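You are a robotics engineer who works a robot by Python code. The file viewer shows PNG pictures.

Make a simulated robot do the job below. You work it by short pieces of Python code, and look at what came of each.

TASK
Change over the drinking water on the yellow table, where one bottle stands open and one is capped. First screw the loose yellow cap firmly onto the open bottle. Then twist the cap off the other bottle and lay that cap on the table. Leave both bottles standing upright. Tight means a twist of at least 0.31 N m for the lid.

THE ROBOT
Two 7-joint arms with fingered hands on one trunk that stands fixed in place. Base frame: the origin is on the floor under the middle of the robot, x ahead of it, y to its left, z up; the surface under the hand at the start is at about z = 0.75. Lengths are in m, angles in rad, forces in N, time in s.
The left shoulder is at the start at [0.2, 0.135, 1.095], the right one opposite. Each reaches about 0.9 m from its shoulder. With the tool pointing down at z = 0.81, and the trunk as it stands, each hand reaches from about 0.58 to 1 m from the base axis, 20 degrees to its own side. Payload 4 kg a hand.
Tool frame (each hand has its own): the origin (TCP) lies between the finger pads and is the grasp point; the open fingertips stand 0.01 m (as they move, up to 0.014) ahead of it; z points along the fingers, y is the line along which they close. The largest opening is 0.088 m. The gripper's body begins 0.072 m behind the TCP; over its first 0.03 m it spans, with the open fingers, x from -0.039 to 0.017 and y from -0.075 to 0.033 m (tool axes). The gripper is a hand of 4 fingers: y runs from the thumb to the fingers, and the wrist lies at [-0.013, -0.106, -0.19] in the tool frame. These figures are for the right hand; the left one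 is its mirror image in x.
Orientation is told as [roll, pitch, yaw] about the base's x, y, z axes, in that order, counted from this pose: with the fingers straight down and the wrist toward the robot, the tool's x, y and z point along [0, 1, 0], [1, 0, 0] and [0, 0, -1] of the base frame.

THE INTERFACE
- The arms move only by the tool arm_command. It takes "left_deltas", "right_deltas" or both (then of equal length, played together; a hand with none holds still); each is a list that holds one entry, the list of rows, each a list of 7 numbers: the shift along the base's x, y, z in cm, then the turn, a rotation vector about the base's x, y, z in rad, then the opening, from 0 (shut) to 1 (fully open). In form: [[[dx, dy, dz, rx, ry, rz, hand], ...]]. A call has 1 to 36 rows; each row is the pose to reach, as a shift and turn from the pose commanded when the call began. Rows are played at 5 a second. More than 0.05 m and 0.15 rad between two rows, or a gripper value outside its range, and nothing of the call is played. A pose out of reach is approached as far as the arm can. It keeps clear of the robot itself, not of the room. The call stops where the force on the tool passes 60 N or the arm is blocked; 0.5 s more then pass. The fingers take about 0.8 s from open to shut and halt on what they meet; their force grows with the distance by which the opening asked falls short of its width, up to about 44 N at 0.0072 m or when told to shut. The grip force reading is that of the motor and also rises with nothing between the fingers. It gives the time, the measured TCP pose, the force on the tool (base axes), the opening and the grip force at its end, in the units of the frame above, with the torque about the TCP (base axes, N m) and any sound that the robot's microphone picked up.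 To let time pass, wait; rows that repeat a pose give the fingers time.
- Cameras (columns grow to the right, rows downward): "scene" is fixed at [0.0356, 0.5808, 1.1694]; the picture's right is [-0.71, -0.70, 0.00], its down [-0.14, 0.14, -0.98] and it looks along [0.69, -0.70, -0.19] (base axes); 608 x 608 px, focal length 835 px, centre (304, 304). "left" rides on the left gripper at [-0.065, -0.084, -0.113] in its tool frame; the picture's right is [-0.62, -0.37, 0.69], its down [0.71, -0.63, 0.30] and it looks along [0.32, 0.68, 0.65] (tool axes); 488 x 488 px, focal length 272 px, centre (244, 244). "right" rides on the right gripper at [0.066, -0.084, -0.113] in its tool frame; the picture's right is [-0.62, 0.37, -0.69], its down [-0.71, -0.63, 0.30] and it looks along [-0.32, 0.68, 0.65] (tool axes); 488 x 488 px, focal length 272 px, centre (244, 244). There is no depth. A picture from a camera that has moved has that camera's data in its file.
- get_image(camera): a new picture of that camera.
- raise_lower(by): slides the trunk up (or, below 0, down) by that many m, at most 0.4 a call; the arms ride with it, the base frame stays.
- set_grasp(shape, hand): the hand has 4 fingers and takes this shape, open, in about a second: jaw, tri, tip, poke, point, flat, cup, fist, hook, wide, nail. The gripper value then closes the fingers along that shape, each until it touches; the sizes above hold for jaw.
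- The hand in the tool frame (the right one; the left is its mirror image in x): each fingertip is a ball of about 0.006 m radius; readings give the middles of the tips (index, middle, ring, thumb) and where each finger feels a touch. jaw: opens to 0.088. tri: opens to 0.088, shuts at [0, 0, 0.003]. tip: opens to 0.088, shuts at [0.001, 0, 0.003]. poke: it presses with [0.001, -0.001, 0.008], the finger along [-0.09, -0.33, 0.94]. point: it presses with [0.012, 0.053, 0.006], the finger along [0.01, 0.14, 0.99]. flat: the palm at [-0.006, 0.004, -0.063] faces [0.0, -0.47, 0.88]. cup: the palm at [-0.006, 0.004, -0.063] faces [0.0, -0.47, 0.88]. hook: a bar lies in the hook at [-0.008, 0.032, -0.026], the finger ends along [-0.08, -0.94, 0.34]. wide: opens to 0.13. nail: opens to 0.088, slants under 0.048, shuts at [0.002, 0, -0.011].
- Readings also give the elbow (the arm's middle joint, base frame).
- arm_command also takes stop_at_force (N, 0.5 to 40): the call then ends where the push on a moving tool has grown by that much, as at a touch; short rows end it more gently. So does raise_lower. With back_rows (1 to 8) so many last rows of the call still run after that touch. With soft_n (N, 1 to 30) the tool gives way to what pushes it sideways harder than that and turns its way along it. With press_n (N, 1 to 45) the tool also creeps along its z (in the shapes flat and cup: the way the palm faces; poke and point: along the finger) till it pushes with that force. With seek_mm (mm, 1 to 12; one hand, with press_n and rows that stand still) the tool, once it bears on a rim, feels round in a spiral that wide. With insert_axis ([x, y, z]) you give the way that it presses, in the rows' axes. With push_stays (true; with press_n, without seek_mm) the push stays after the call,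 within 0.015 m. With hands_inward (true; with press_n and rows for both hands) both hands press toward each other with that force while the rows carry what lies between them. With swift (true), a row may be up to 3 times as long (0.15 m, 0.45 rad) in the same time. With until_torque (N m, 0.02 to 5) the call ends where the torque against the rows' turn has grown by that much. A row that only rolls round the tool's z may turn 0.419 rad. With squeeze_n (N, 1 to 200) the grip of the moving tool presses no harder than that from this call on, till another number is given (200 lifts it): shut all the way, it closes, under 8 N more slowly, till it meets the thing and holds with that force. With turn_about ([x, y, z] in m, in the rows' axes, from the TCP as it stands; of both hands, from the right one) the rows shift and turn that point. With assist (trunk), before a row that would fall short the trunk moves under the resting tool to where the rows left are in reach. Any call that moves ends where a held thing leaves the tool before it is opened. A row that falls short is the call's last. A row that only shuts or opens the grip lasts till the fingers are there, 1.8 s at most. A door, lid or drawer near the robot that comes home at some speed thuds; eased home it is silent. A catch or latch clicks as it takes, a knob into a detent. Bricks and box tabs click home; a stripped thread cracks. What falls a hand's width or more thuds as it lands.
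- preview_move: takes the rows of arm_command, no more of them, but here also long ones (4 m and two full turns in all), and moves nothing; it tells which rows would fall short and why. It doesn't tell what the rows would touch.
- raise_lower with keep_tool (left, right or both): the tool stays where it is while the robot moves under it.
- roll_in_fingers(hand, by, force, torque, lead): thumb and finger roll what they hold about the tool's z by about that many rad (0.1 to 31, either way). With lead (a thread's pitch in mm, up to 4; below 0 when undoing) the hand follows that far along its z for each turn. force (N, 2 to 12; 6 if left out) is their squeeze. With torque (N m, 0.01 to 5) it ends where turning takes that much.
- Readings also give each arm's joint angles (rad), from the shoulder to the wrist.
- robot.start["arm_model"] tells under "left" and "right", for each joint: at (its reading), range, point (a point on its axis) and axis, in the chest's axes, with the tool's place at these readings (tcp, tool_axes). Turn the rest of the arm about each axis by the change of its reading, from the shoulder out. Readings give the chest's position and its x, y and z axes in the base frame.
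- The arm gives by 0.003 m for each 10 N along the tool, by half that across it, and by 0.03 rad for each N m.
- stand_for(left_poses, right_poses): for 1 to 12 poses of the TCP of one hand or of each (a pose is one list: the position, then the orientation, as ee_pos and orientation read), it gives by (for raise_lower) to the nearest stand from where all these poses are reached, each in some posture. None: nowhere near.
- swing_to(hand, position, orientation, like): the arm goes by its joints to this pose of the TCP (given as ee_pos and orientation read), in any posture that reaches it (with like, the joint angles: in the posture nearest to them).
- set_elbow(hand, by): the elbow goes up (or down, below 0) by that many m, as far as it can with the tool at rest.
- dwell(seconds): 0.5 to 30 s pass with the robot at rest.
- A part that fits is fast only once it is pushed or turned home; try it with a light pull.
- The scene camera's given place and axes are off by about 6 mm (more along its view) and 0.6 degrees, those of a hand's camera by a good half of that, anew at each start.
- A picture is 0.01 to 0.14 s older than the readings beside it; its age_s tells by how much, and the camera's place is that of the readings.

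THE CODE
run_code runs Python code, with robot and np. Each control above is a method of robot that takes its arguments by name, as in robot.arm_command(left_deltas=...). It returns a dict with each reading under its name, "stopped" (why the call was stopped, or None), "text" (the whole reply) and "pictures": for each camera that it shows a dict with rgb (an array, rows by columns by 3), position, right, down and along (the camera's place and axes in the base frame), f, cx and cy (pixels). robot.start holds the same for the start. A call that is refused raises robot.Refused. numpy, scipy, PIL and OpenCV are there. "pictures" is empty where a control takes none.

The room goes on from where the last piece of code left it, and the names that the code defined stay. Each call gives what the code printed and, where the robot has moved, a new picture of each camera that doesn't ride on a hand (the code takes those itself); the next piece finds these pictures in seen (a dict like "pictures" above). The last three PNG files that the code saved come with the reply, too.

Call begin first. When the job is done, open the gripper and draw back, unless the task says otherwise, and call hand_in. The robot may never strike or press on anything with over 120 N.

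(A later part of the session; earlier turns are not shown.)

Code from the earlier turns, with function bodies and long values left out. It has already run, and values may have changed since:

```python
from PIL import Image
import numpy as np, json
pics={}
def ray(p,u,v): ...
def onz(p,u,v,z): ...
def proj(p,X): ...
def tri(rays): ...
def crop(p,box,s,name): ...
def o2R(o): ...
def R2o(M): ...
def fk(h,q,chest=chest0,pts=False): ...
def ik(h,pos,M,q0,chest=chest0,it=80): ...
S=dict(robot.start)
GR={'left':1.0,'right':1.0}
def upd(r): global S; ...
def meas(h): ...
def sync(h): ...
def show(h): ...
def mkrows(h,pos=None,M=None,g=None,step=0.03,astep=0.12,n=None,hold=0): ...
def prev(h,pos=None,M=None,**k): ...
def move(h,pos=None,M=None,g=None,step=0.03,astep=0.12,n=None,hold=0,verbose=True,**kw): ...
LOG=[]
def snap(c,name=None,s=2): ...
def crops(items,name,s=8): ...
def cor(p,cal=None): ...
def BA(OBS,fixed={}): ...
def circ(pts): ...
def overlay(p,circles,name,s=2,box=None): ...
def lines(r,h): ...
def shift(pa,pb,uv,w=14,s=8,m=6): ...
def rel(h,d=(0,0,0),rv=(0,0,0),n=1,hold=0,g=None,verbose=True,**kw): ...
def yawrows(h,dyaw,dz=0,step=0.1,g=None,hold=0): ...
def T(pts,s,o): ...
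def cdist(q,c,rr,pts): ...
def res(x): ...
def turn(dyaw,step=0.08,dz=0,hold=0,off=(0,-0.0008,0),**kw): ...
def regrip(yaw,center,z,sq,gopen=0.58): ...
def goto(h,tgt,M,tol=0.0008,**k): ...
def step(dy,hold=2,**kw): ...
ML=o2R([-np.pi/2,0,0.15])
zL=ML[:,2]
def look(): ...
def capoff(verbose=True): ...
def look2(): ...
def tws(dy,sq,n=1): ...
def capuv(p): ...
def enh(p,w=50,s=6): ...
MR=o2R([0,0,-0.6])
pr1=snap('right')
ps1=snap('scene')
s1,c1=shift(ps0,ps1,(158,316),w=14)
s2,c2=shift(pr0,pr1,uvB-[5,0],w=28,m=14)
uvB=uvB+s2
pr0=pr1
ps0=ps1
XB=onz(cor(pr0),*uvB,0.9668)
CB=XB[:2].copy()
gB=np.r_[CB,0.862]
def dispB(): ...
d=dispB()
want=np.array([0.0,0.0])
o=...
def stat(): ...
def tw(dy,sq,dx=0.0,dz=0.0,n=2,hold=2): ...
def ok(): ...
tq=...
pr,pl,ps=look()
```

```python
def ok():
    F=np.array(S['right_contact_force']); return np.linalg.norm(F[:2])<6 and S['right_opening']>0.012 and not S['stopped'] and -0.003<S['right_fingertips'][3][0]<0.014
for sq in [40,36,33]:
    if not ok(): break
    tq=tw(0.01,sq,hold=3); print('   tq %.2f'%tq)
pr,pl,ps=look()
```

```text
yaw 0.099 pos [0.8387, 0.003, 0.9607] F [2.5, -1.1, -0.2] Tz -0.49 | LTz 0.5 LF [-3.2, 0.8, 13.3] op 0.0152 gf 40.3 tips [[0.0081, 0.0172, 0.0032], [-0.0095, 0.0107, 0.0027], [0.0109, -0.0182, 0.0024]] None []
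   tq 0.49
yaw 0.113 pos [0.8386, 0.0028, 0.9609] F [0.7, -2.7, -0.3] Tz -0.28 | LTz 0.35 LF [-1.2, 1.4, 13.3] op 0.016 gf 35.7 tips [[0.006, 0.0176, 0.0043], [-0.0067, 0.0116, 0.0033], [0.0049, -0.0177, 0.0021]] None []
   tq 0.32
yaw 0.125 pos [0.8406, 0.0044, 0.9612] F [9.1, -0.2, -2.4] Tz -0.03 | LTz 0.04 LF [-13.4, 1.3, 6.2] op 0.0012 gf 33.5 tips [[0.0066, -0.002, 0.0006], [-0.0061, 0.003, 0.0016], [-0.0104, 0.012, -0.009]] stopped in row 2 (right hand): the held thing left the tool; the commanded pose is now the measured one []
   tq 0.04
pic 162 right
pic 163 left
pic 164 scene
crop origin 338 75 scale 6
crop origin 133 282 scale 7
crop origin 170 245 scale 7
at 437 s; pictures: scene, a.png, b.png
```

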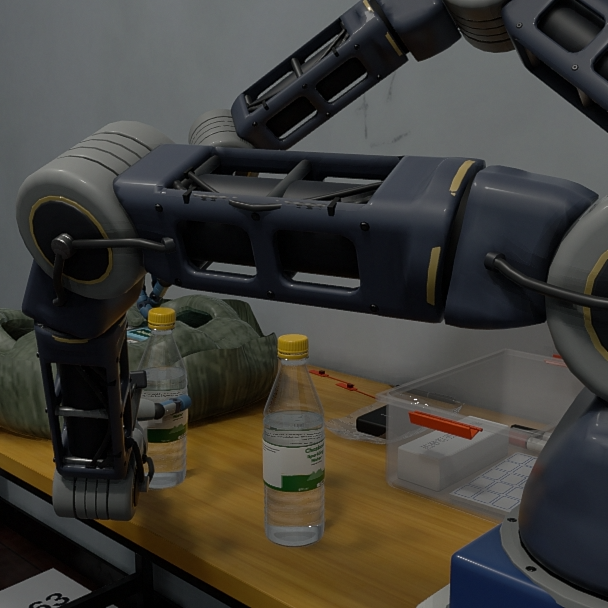

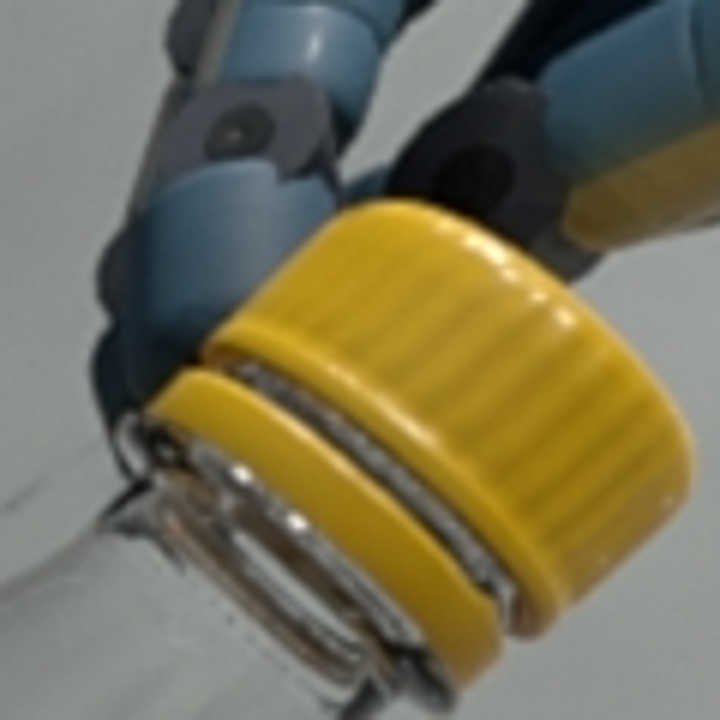

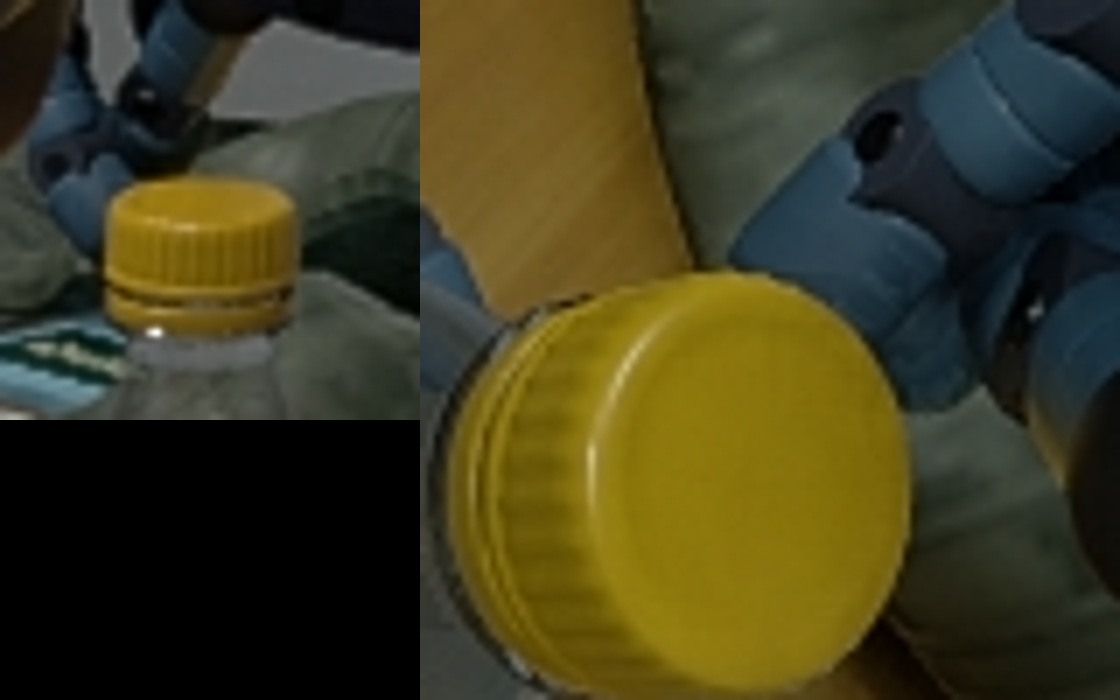

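```python
F=np.array(S['right_contact_force']); dv=F*[1,1,0]; dv/=np.linalg.norm(dv)
rel('right',dv*0.018+[0,0,0.001],n=6,hold=1,squeeze_n=8)
rel('right',dv*0.004+[0,0,0.05],n=6)
rel('right',g=0.62,hold=3,verbose=False)
rel('left',(0,0,0.001),g=0.0,hold=3,squeeze_n=10,verbose=False)
rel('left',g=0.0,hold=3,squeeze_n=2,verbose=False)
rel('left',g=0.74,hold=3,verbose=False)
rel('left',g=0.92,hold=3)
pl=snap('left','b.png')
ims=[enh(LOG[81]),enh(LOG[145]),enh(LOG[151]),enh(pl)]
Image.fromarray(np.vstack([np.hstack(ims[:2]),np.hstack(ims[2:])])).save('a.png')
```

```text
right t 438.9 pos [0.8564, 0.0035, 0.9614] ori [-0.003, -0.007, 0.123] F [0.4, -0.1, 0.5] T [-0.03, 0.03, 0.03] open 0.0002 gf 8.2 q [0.147, 0.878, 0.586, 1.417, -1.133, 0.471, 0.901] stop None
right t 440.6 pos [0.8612, 0.0021, 1.0133] ori [-0.003, -0.008, 0.123] F [0.0, 0.0, 0.3] T [0.02, 0.0, 0.01] open 0.0002 gf 8.1 q [0.187, 0.836, 0.675, 1.356, -1.023, 0.579, 0.761] stop None
left t 447.5 pos [0.8338, 0.0048, 0.8605] ori [-1.577, -0.01, 0.149] F [0.7, 0.6, 0.3] T [-0.02, -0.01, -0.02] open 0.0816 gf 0.2 q [0.363, 1.395, 0.401, 1.459, 1.993, 1.098, -1.484] stop None
pic 165 left
at 448 s; pictures: scene, b.png, a.png
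```

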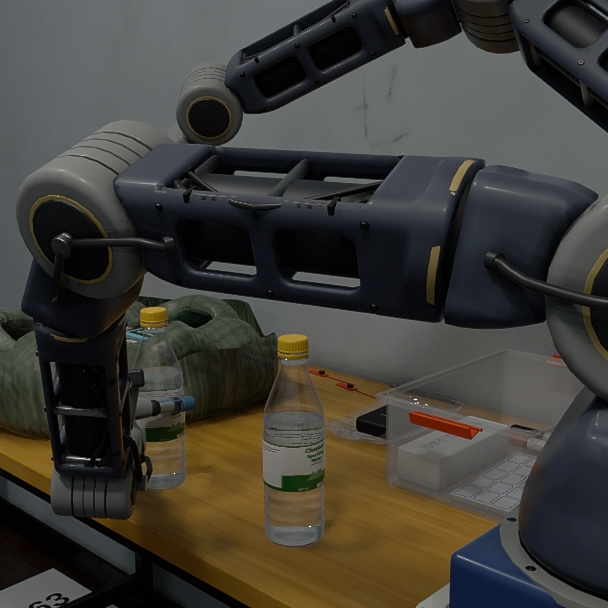

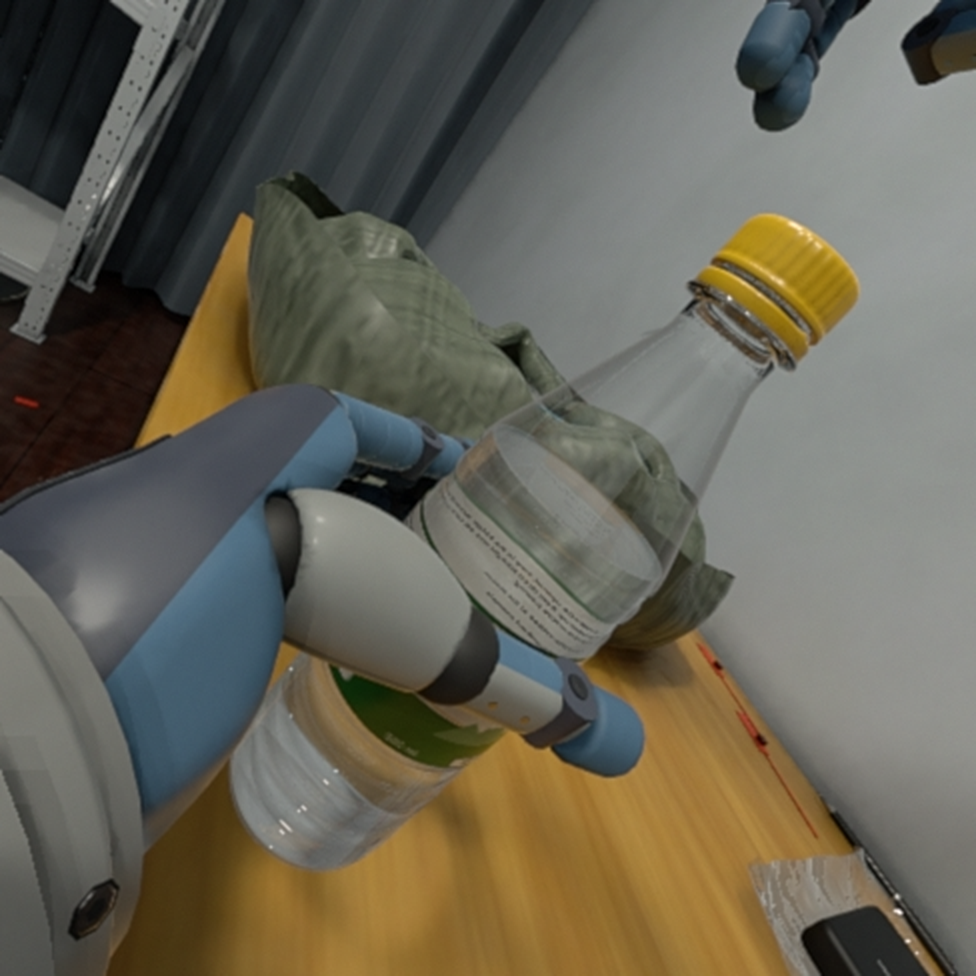

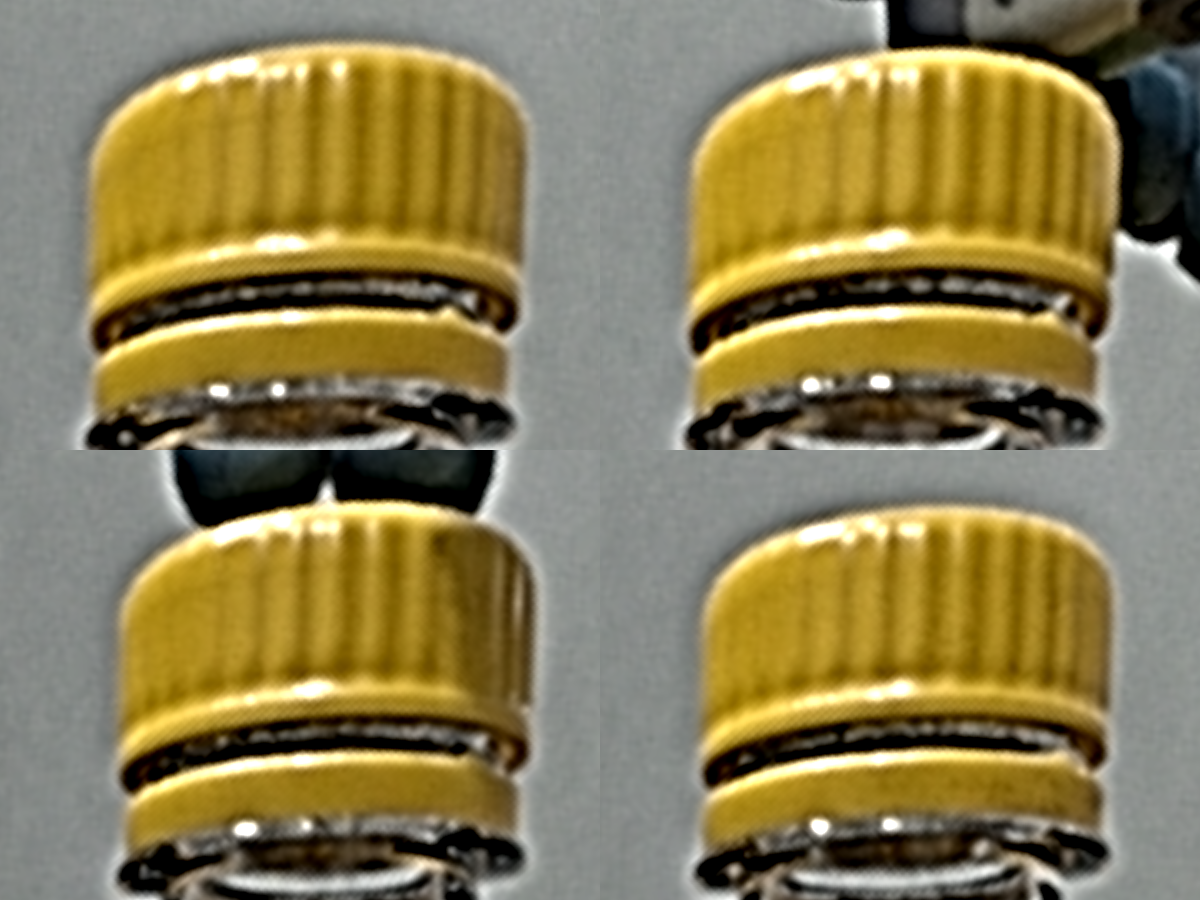

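```python
pt,Mt=meas('left')
rel('left',g=1.0,hold=2,verbose=False)
rel('left',-0.14*Mt[:,2],n=12,stop_at_force=3)
sync('left'); move('left',[0.80,0.16,0.98],ML,step=0.02)
upd(robot.set_grasp(shape='hook',hand='left')); GR['left']=1.0; print(1.0,S['left_opening'],S['left_fingertips'])
sync('right'); prev('right',[0.80,0.06,1.08],[0,0,0.9])
move('right',[0.84,0.0,1.08],[0,0,0.3],step=0.02)
sync('right'); move('right',[0.80,0.06,1.08],[0,0,0.9],step=0.02,hold=1)
HK=[]
for g in [1.0,0.7,0.4,0.0]:
    rel('left',g=g,hold=3,squeeze_n=20,verbose=False); print(g,S['left_opening'],S['left_grasp_force'],S['left_fingertips'])
    p=snap('right'); p['lt']=meas('left'); p['tips']=S['left_fingertips']; HK.append(p)
uv=proj(cor(HK[0]),meas('left')[0]+meas('left')[1]@np.array([0,0.01,-0.04])); print(uv)
crops([(p,uv,60) for p in HK[:2]],'a.png',s=6); crops([(p,uv,60) for p in HK[2:]],'b.png',s=6)
Image.fromarray(HK[0]['rgb']).resize((976,976)).save('c.png')
```

```text
left t 459.2 pos [0.8145, 0.1443, 0.8607] ori [-1.577, -0.01, 0.147] F [0.0, -0.3, -1.3] T [0.01, 0.0, 0.04] open 0.0832 gf 0.0 q [0.553, 1.381, 0.284, 1.41, 1.768, 1.225, -1.297] stop None
left t 461.1 pos [0.7992, 0.159, 0.9792] ori [-1.569, -0.004, 0.148] F [0.0, 0.3, -0.1] T [-0.03, -0.01, 0.0] open 0.0832 gf 0.0 q [0.618, 1.072, 0.311, 1.642, 1.768, 1.194, -1.211] stop None
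1.0 0.0399 [[-0.0066, 0.0273, -0.0132], [0.0079, 0.0316, -0.0088], [0.0238, 0.0285, -0.0108], [-0.0401, 0.0416, -0.0359]]
every row is in reach
right fingertips at the last pose, as now bent (base frame): [[0.816, 0.091, 1.075], [0.827, 0.082, 1.075], [0.814, 0.043, 1.125], [0.78, 0.034, 1.075]]
right t 464.0 pos [0.8409, 0.0018, 1.0784] ori [-0.002, -0.003, 0.3] F [0.1, 0.8, -0.7] T [-0.03, -0.03, 0.0] open 0.0546 gf 0.1 q [0.342, 0.789, 0.909, 1.351, -0.897, 0.686, 0.443] stop None
right t 465.6 pos [0.8009, 0.059, 1.0805] ori [-0.001, 0.004, 0.898] F [-0.2, -0.7, 0.1] T [-0.02, 0.01, 0.01] open 0.0546 gf 0.1 q [0.428, 0.953, 1.234, 1.326, -0.766, 0.813, -0.208] stop None
1.0 0.0399 0.1 [[-0.0068, 0.0275, -0.0143], [0.0084, 0.0303, -0.0084], [0.024, 0.0264, -0.0128], [-0.0412, 0.0398, -0.0353]]
pic 166 right
0.7 0.0277 0.0 [[-0.0065, 0.0152, -0.0203], [0.008, 0.017, -0.0171], [0.0223, 0.0134, -0.0216], [-0.0412, 0.0398, -0.0353]]
pic 167 right
0.4 0.0162 0.0 [[-0.006, 0.008, -0.0309], [0.0084, 0.0079, -0.0269], [0.0233, 0.0046, -0.0322], [-0.0411, 0.0412, -0.035]]
pic 168 right
0.0 0.0002 19.9 [[-0.0069, 0.0022, -0.0487], [0.0084, 0.0031, -0.0469], [0.0226, -0.0006, -0.0505], [-0.0325, 0.0441, -0.0368]]
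pic 169 right
[153.2798 169.8195]
crop origin 93 110 scale 6
crop origin 93 110 scale 6
crop origin 93 110 scale 6
crop origin 93 110 scale 6
at 472 s; pictures: scene, a.png, b.png, c.png
```

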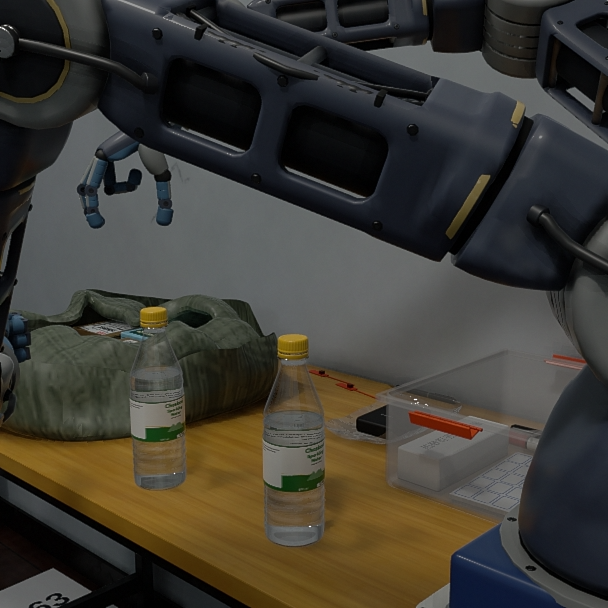

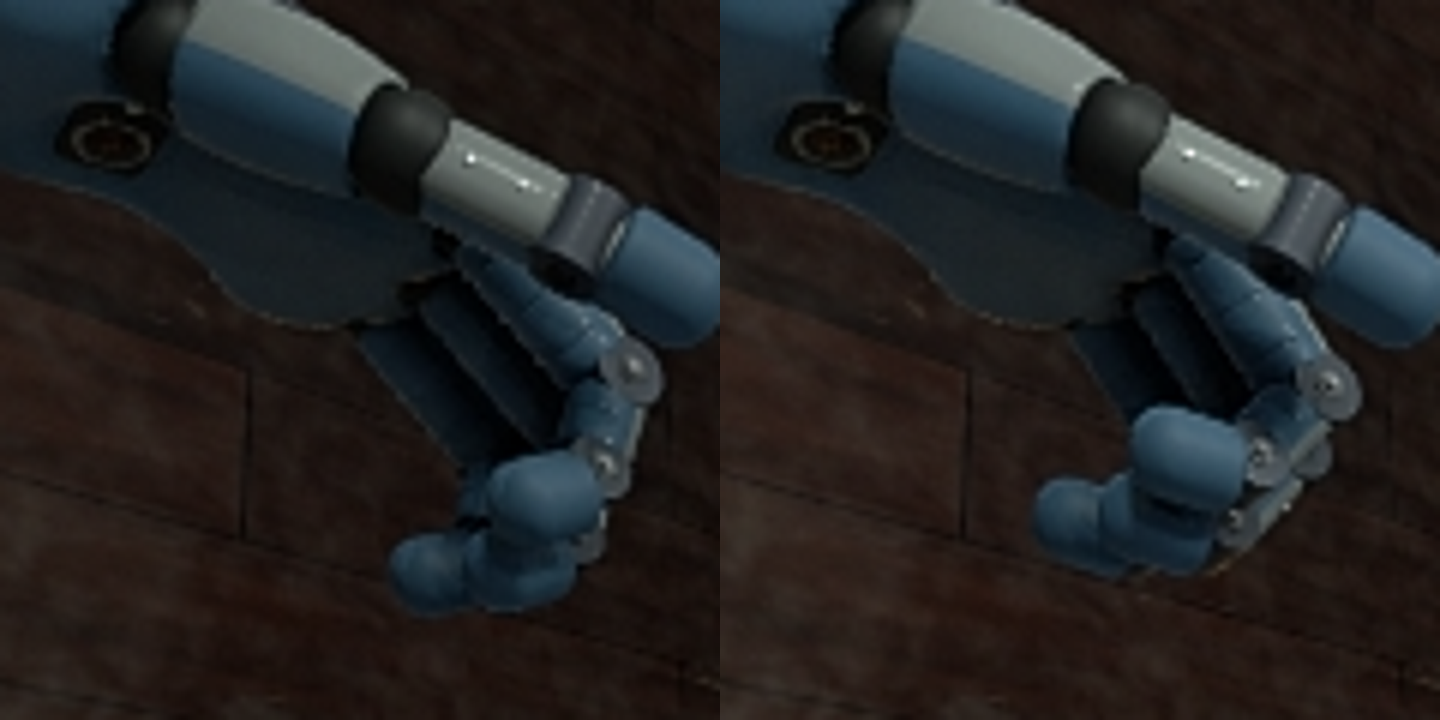

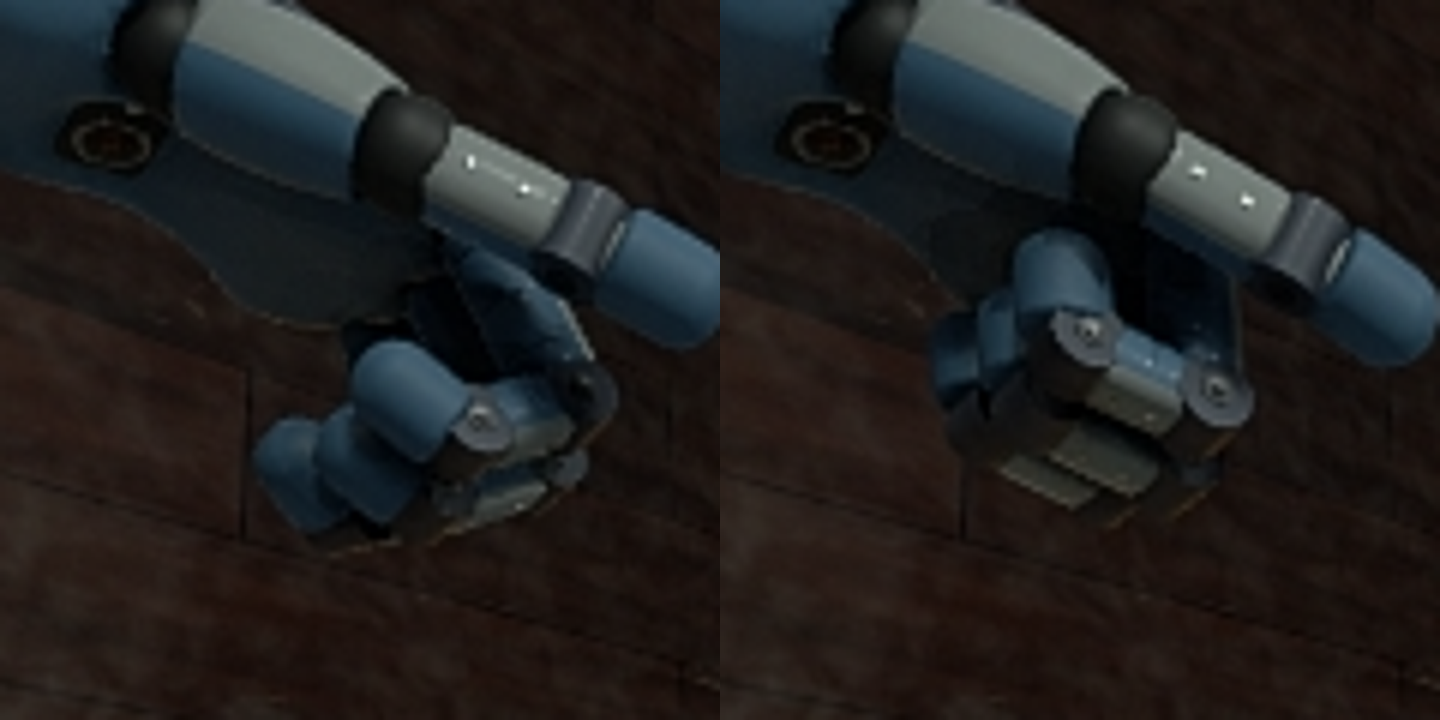

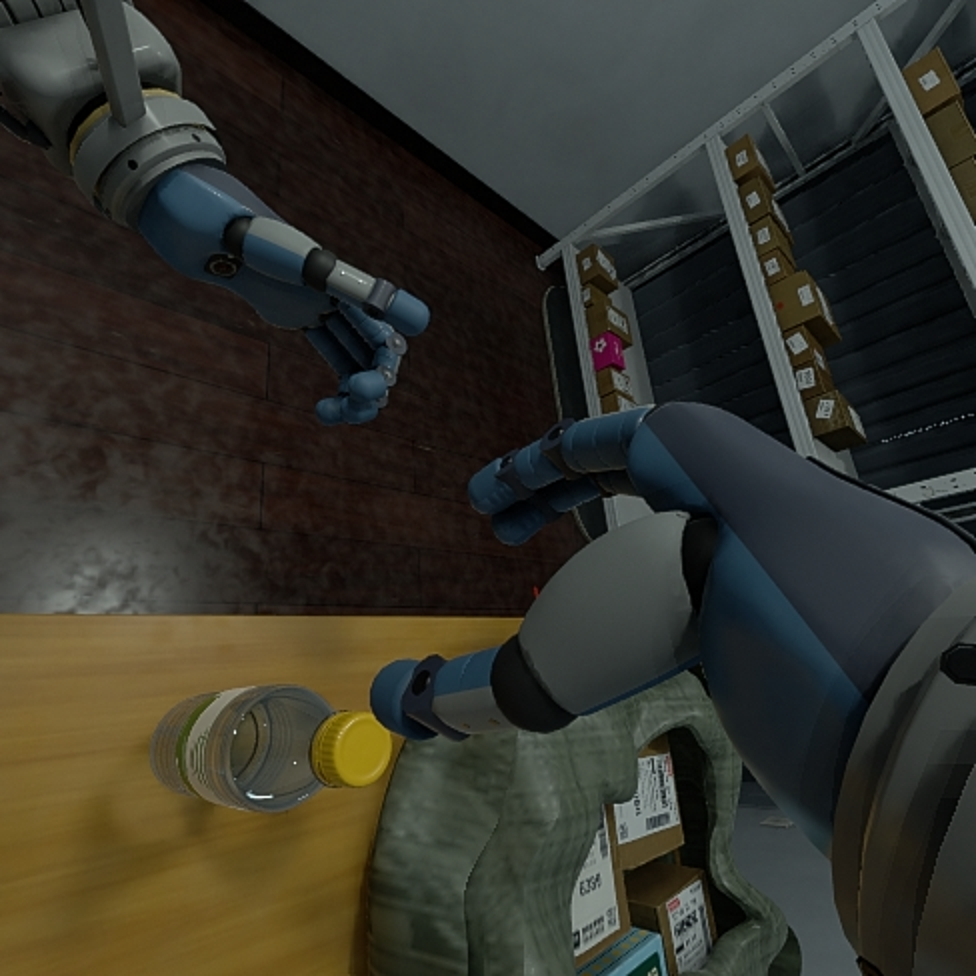

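```python
upd(robot.set_grasp(shape='jaw',hand='left')); GR['left']=1.0
# box rim from earlier views
bx,e=tri([ray(cor(LOG[0]),277/2,707/2),ray(cor(LOG[1]),256/2,878/2),ray(cor(LOG[5]),321/2,757/2),ray(cor(pics['scene']),752/2,791/2)]); print('box corner',bx,e)
for yaw in [0.0,0.15]:
  for q0 in ([0.55,1.24,0.73,1.72,-0.92,-0.87,1.36],[0.35,1.4,0.4,1.44,-1.1,-1.08,1.66]):
    q,e=ik('right',np.array([0.836,0.006,0.882]),o2R([np.pi/2,0,yaw]),q0)
    Pj=fk('right',q,pts=True)[2]
    seg=np.array([Pj[4]+(Pj[5]-Pj[4])*t for t in np.linspace(0,1,30)])
    dist=np.hypot(seg[:,0]-bx[0],seg[:,2]-bx[2]).min()
    print(yaw,q,round(e,4),'elbow',Pj[3],'wrist',Pj[5],'forearm axis to box rim',round(dist,3))
sync('right'); move('right',[0.83,-0.04,1.09],[0,0,0.2],astep=0.1,step=0.02)
upd(robot.set_grasp(shape='jaw',hand='right')); GR['right']=1.0
r=upd(robot.set_elbow(hand='right',by=0.1)); sync('right'); show('right'); print(S['right_elbow'])
```

```text
box corner [ 0.6412 -0.1681  0.8624] [np.float64(0.00167592528075682), np.float64(0.0006150342620967815), np.float64(0.0005484993665573336), np.float64(0.0008001454803212744)]
0.0 [ 0.4942  1.4722  0.6527  1.3561 -1.5493 -0.8888  1.8253] 0.0001 elbow [ 0.5301 -0.286   1.0997] wrist [ 0.7301 -0.1838  0.8694] forearm axis to box rim 0.077
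0.0 [ 0.3273  1.3795  0.3692  1.3557 -1.3265 -1.0986  1.859 ] 0.0 elbow [ 0.5467 -0.2376  1.1281] wrist [ 0.7301 -0.1839  0.8694] forearm axis to box rim 0.081
0.15 [ 0.4441  1.4974  0.6085  1.1898 -1.7704 -0.9858  2.0693] 0.0001 elbow [ 0.5368 -0.2706  1.0896] wrist [ 0.7596 -0.1975  0.8694] forearm axis to box rim 0.095
0.15 [ 0.2999  1.4245  0.3331  1.1894 -1.5169 -1.1653  2.0548] 0.0 elbow [ 0.5503 -0.2296  1.1114] wrist [ 0.7597 -0.1975  0.8694] forearm axis to box rim 0.101
right t 474.7 pos [0.8302, -0.0416, 1.0924] ori [0.003, 0.0, 0.201] F [-0.2, -0.5, -0.3] T [0.0, 0.04, -0.02] open 0.0546 gf 0.1 q [0.421, 0.71, 0.885, 1.426, -0.853, 0.665, 0.489] stop None
right t 476.8 pos [0.83, -0.0414, 1.0915] ori [0.003, 0.001, 0.203] F [-0.2, -0.1, -0.3] T [0.02, 0.0, 0.01] open 0.0852 gf 0.0 q [0.15, 0.585, 0.408, 1.424, -0.332, 0.536, 0.15] stop None
[0.4263, -0.1566, 1.374]
at 477 s; pictures: scene
```

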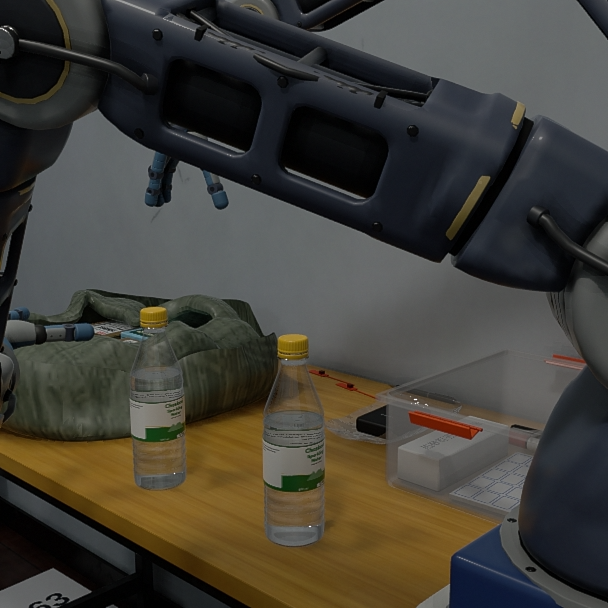

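```python
MR=o2R([0,0,-0.6]); sync('right')
move('right',[0.836,0.004,1.05],MR,astep=0.1,step=0.02,verbose=False)
sync('right'); move('right',[0.836,0.004,0.998],MR,step=0.012,hold=3)
pr1=snap('right'); ps1=snap('scene')
s1,c1=shift(ps0,ps1,(154,317),w=14); s2,c2=shift(pr0,pr1,uvB-[5,0],w=26,m=16); print(s1,c1,s2,c2)
XB=onz(cor(pr1),*(uvB+s2),0.9668); print(XB); ps0=ps1
sync('right'); move('right',[0.83,-0.04,1.09],MR,step=0.02,verbose=False)
r=upd(robot.set_elbow(hand='right',by=0.05)); sync('right'); print(S['right_elbow'],S['right_joint angles'])
for o in ([0.4,0,-0.52],[0.8,0,-0.42],[1.2,0,-0.3],[np.pi/2,0,-0.15],[np.pi/2,0,0.12]):
    sync('right'); move('right',[0.83,-0.04,1.09],o,astep=0.1); print('   elbow',S['right_elbow'])
    if S['right_elbow'][1]<-0.30:
        r=upd(robot.set_elbow(hand='right',by=0.08)); sync('right'); print('   raised',S['right_elbow'],S['right_joint angles'])
    if abs(S['right_joint angles'][4])>2.6: break
```

```text
right t 480.7 pos [0.8364, 0.0052, 0.9987] ori [0.0, 0.003, -0.599] F [0.6, -0.1, 0.0] T [0.0, 0.0, 0.0] open 0.0852 gf 0.1 q [-0.475, 0.782, -0.236, 1.337, -0.541, 0.707, 1.297] stop None
pic 170 right
pic 171 scene
[-1.     0.125] 0.996220052242279 [-0.75   2.375] 0.9726918935775757
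[0.8362 0.0064 0.9668]
[0.4276, -0.0512, 1.3606] [-0.379, 0.627, -0.199, 1.318, -0.49, 0.813, 1.114]
right t 484.2 pos [0.8314, -0.0383, 1.0895] ori [0.401, -0.007, -0.525] F [0.7, -0.7, 0.4] T [-0.03, 0.0, -0.02] open 0.0852 gf 0.1 q [-0.204, 0.494, -0.073, 1.6, -0.332, 0.325, 1.087] stop None
   elbow [0.397, -0.0949, 1.3885]
right t 485.7 pos [0.8295, -0.0412, 1.0918] ori [0.802, 0.003, -0.415] F [0.5, 0.1, -0.1] T [0.02, 0.0, -0.02] open 0.0852 gf 0.0 q [0.473, 0.572, 0.658, 1.768, -0.183, -0.035, 0.813] stop None
   elbow [0.4061, -0.2125, 1.3748]
right t 487.1 pos [0.8289, -0.0394, 1.0889] ori [1.201, 0.001, -0.301] F [-0.1, 0.3, 0.3] T [0.02, -0.02, 0.01] open 0.0852 gf 0.0 q [0.866, 1.004, 1.185, 1.813, -0.419, -0.194, 0.752] stop None
   elbow [0.4281, -0.353, 1.2701]
   raised [0.43, -0.2329, 1.3503] [0.487, 0.672, 0.531, 1.812, -1.049, -0.56, 1.765]
right t 490.0 pos [0.8315, -0.04, 1.0897] ori [1.569, 0.004, -0.148] F [-0.6, -0.4, -0.2] T [0.03, -0.01, 0.01] open 0.0852 gf 0.0 q [0.583, 0.901, 0.623, 1.712, -1.227, -0.866, 1.92] stop None
   elbow [0.4625, -0.2846, 1.286]
right t 491.0 pos [0.8294, -0.0401, 1.0891] ori [1.571, -0.004, 0.117] F [0.2, -0.1, -0.2] T [0.02, 0.03, 0.01] open 0.0852 gf 0.1 q [0.538, 0.988, 0.564, 1.468, -1.641, -1.016, 2.274] stop None
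   elbow [0.4824, -0.2812, 1.2614]
at 491 s; pictures: scene
```

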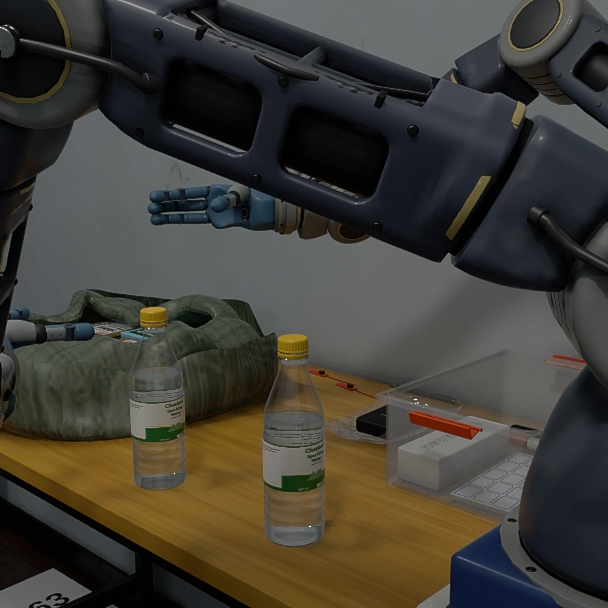

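```python
CB=XB[:2].copy(); MH=o2R([np.pi/2,0,0.12])
def clr():
    Pj=fk('right',S['right_joint angles'],np.array(S['chest position']),pts=True)[2]
    seg=np.array([Pj[4]+(Pj[5]-Pj[4])*t for t in np.linspace(0,1,30)])
    return np.hypot(seg[:,0]-bx[0],seg[:,2]-bx[2]).min()
sync('right'); move('right',np.r_[CB,1.02],MH,step=0.02,verbose=False)
sync('right'); prev('right',np.r_[CB,0.882],MH,step=0.02)
for z in [0.97,0.925]:
    sync('right'); move('right',np.r_[CB,z],MH,step=0.008,stop_at_force=2.5); print(S['right_elbow'],clr())
    if S['stopped']: break
    if S['right_elbow'][1]<-0.275:
        upd(robot.set_elbow(hand='right',by=0.03)); sync('right'); print('   raised',S['right_elbow'],clr())
pr=snap('right'); overlay(pr,[(np.r_[CB,0.9665],0.015),(np.r_[CB,0.882],0.032)],'a.png')
pl=snap('left','b.png')
```

```text
every row is in reach
right fingertips at the last pose, as now bent (base frame): [[0.884, 0.014, 0.888], [0.885, 0.015, 0.874], [0.886, 0.012, 0.86], [0.785, 0.0, 0.883]]
right t 494.7 pos [0.8351, 0.0062, 0.9719] ori [1.571, -0.003, 0.124] F [-0.6, 0.5, 0.1] T [0.02, -0.02, 0.03] open 0.0852 gf 0.2 q [0.433, 1.232, 0.539, 1.393, -1.585, -1.0, 2.065] stop None
[0.5272, -0.2668, 1.1761] 0.14836921065664943
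right t 497.0 pos [0.8356, 0.0061, 0.9236] ori [1.567, 0.005, 0.122] F [0.7, -0.1, 0.1] T [0.0, 0.06, 0.0] open 0.0852 gf 0.1 q [0.419, 1.34, 0.525, 1.316, -1.613, -1.009, 2.04] stop None
[0.5327, -0.2628, 1.1419] 0.12087299328437486
pic 172 right
pic 173 left
at 497 s; pictures: scene, a.png, b.png
```

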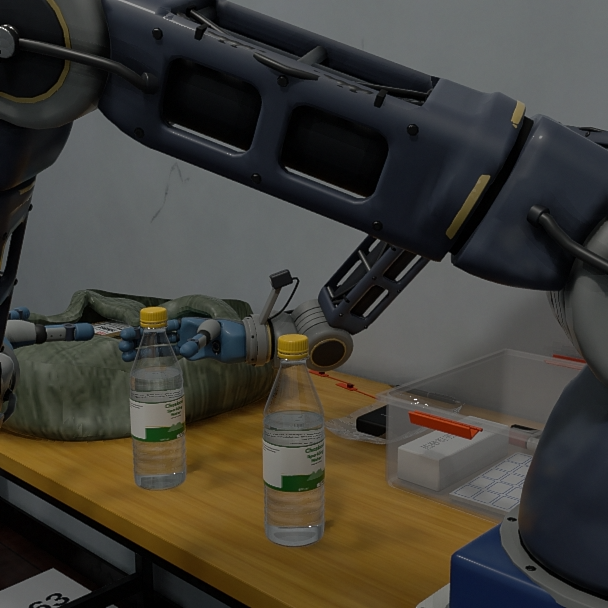

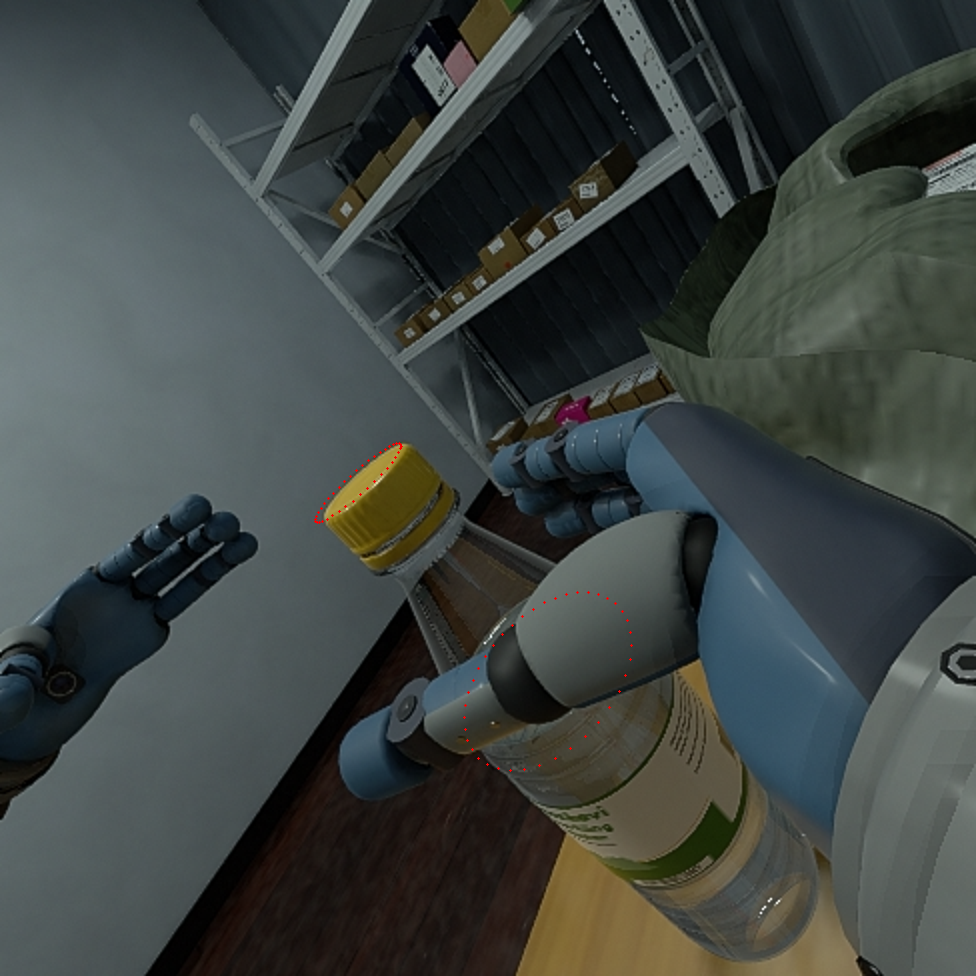

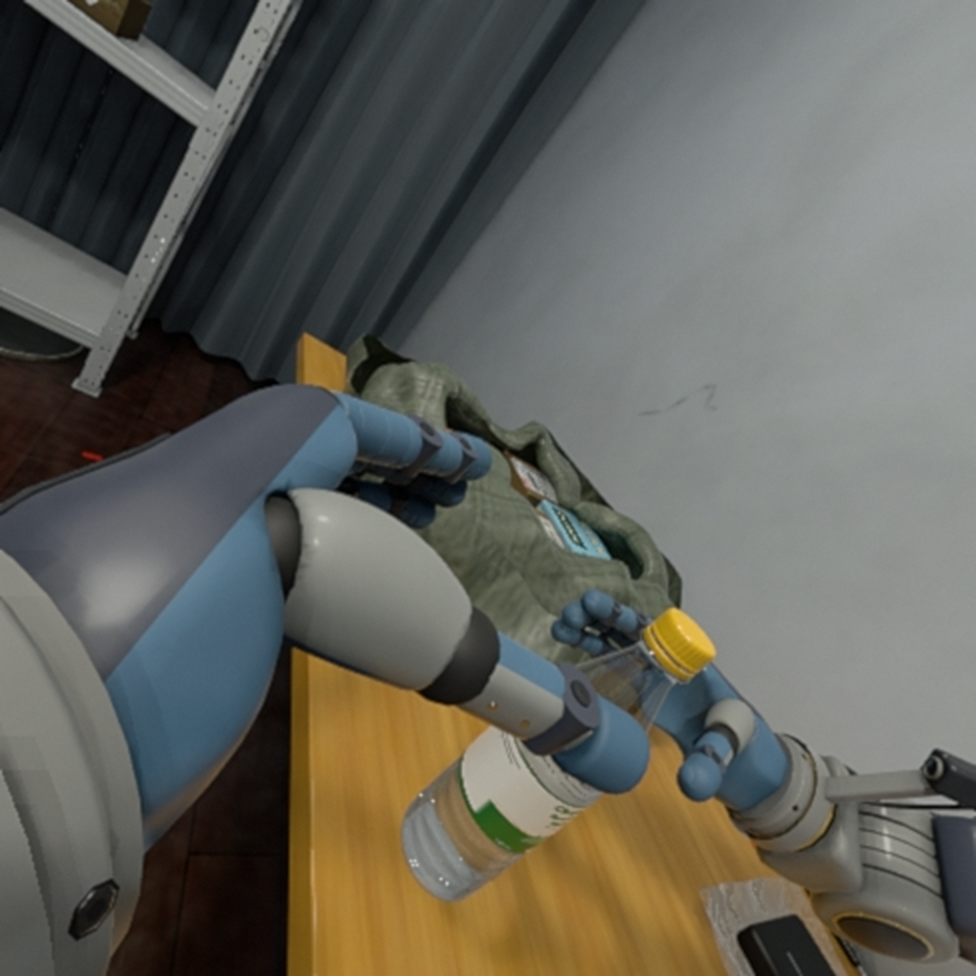

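```python
show('left');show('right')
ps=snap('scene','s.png'); pl=snap('left','l.png'); pr=snap('right','r.png')
print(S['left_elbow'],S['right_elbow'],S['chest position'],S['trunk travel left (down, up)'])
```

```text
left t 497.0 pos [0.7998, 0.1591, 0.9791] ori [-1.569, -0.004, 0.148] F [-0.3, 0.7, 0.2] T [-0.05, -0.03, -0.03] open 0.0854 gf 0.1 q [0.62, 1.073, 0.311, 1.642, 1.766, 1.196, -1.213] stop None
right t 497.0 pos [0.8356, 0.0061, 0.9236] ori [1.567, 0.005, 0.122] F [0.7, -0.1, 0.1] T [0.0, 0.06, 0.0] open 0.0852 gf 0.1 q [0.419, 1.34, 0.525, 1.316, -1.613, -1.009, 2.04] stop None
pic 174 scene
pic 175 left
pic 176 right
[0.479, 0.322, 1.2305] [0.5327, -0.2628, 1.1419] [0.2023, 0.0012, 1.0878] [-0.544, 0.226]
at 497 s; pictures: s.png, l.png, r.png
```

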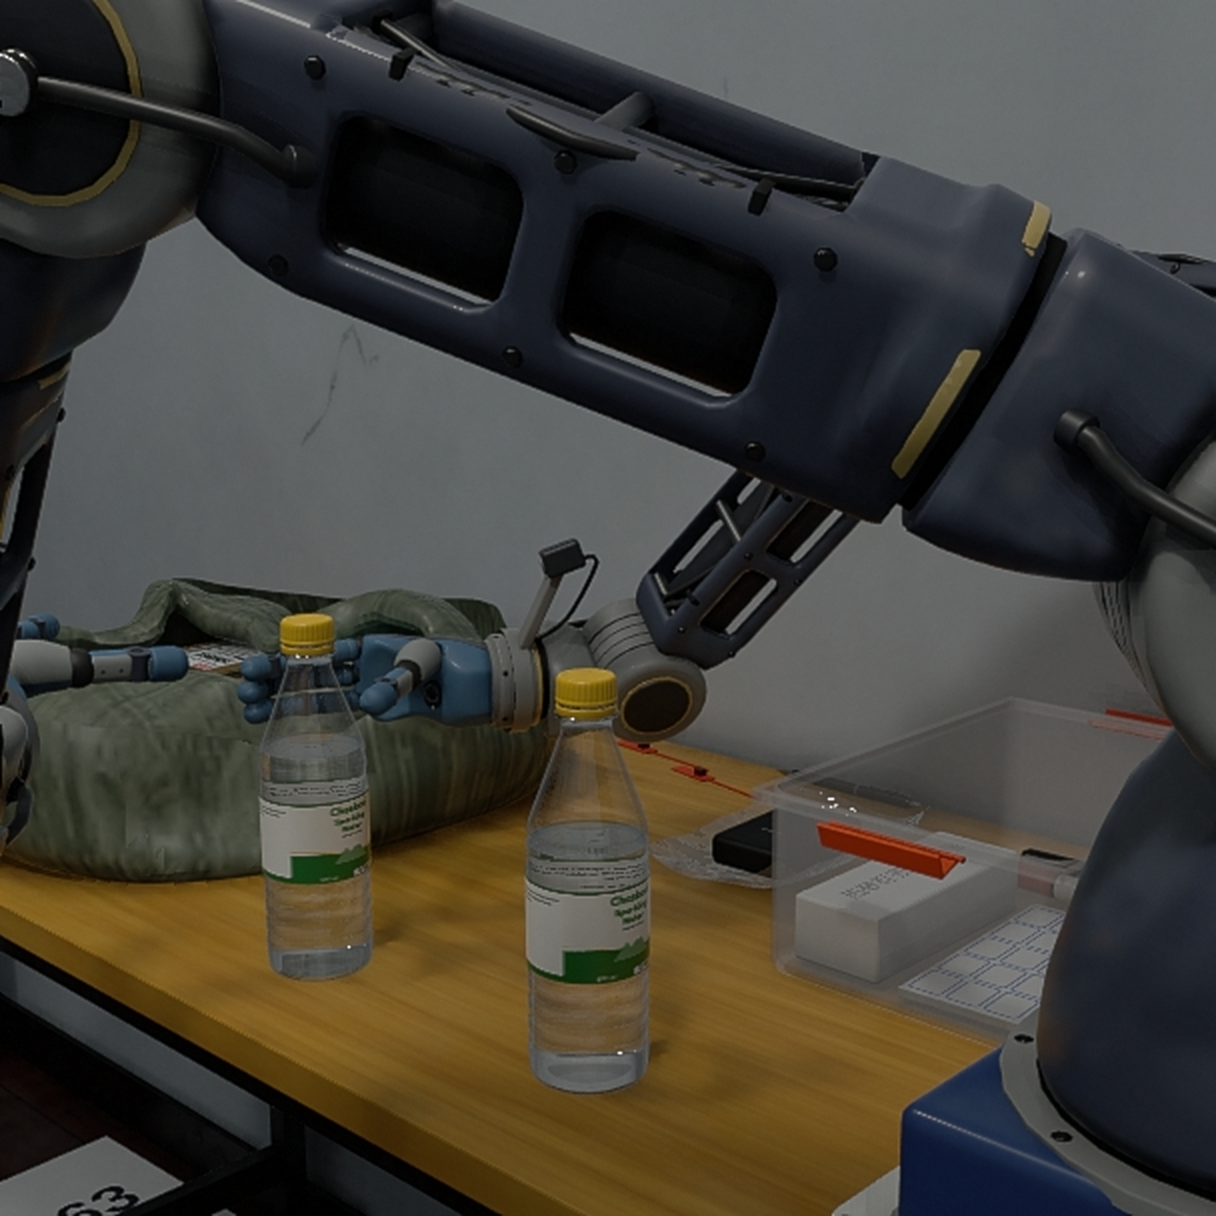

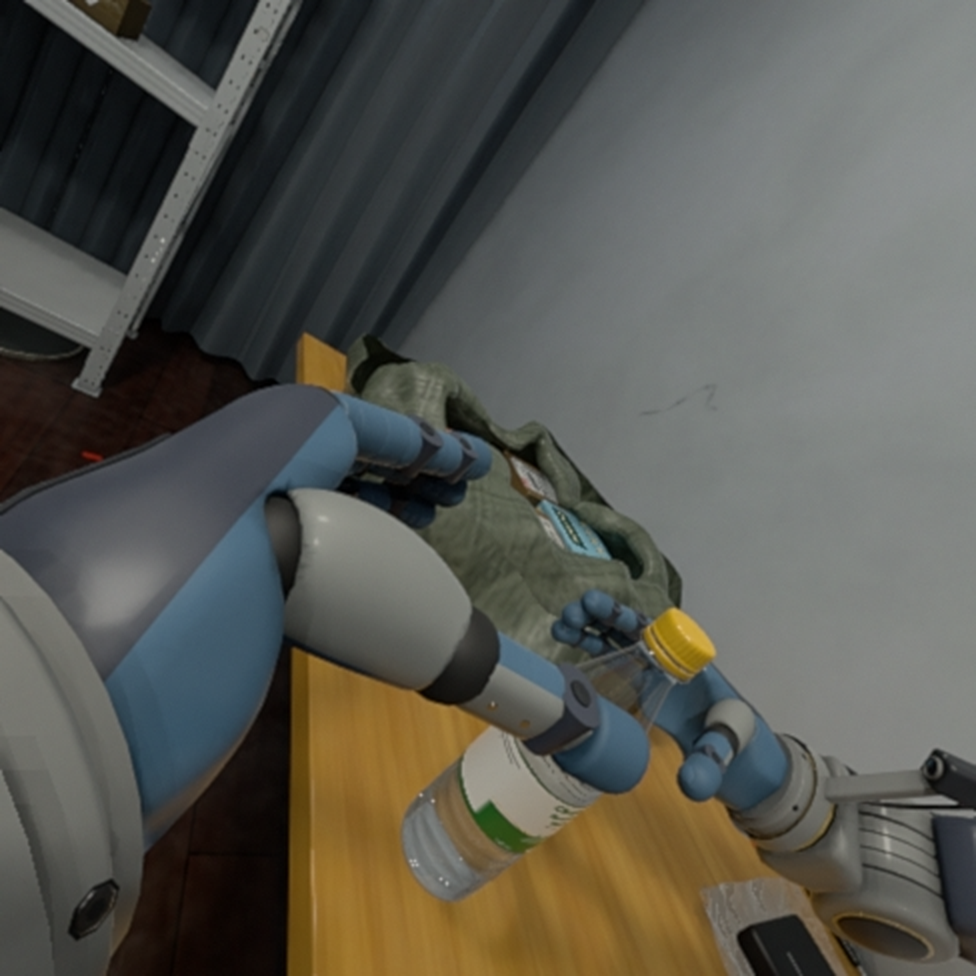

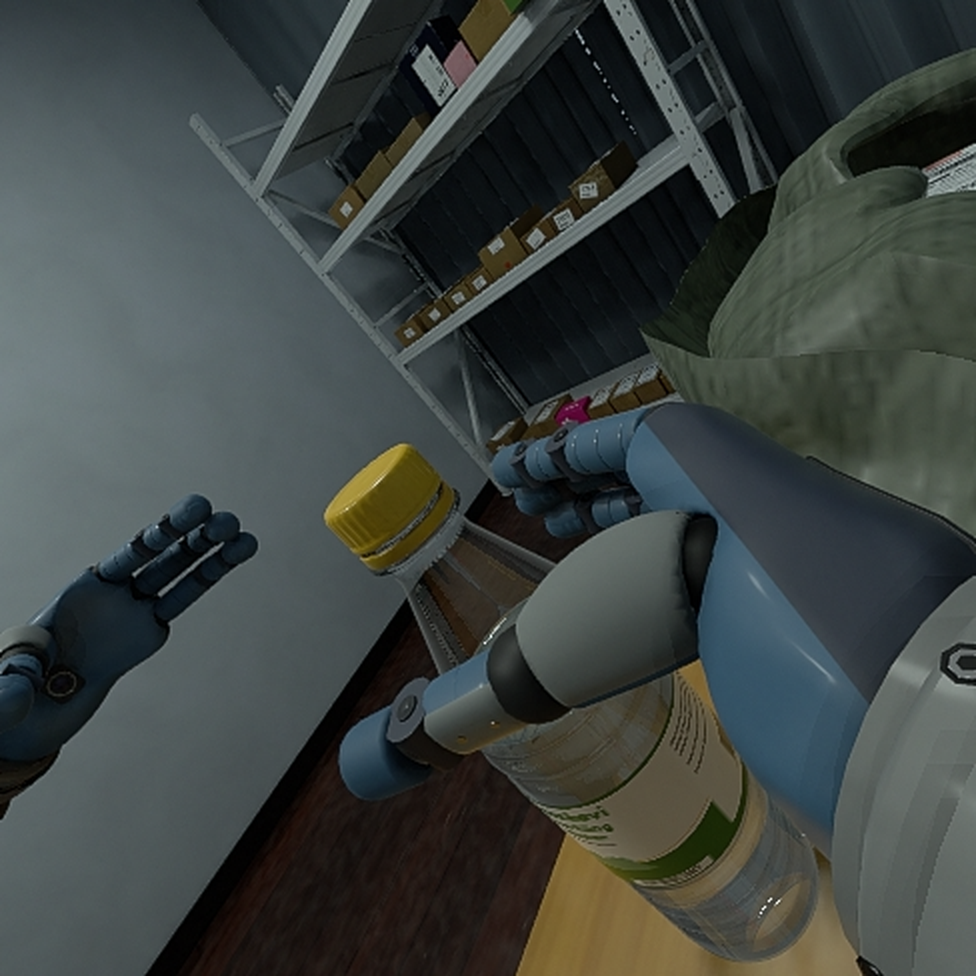

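```python
sync('right')
move('right',[CB[0],CB[1],0.882],MH,step=0.008,hold=2,stop_at_force=2.5)
print(S['right_elbow'],clr(),S.get('right_touch'))
pr=snap('right'); overlay(pr,[((CB[0],CB[1],0.9665),0.0155),((CB[0],CB[1],0.755),0.032)],'r.png')
```

```text
right t 499.3 pos [0.8382, 0.0054, 0.8816] ori [1.571, -0.002, 0.116] F [0.2, -1.0, -0.4] T [0.0, -0.02, 0.03] open 0.0852 gf 0.1 q [0.398, 1.44, 0.506, 1.237, -1.614, -1.035, 2.011] stop None
[0.5397, -0.2584, 1.1039] 0.09519965160413638 [[0.0061, -0.0106, -0.0008], None, None, None]
pic 177 right
at 499 s; pictures: scene, r.png
```

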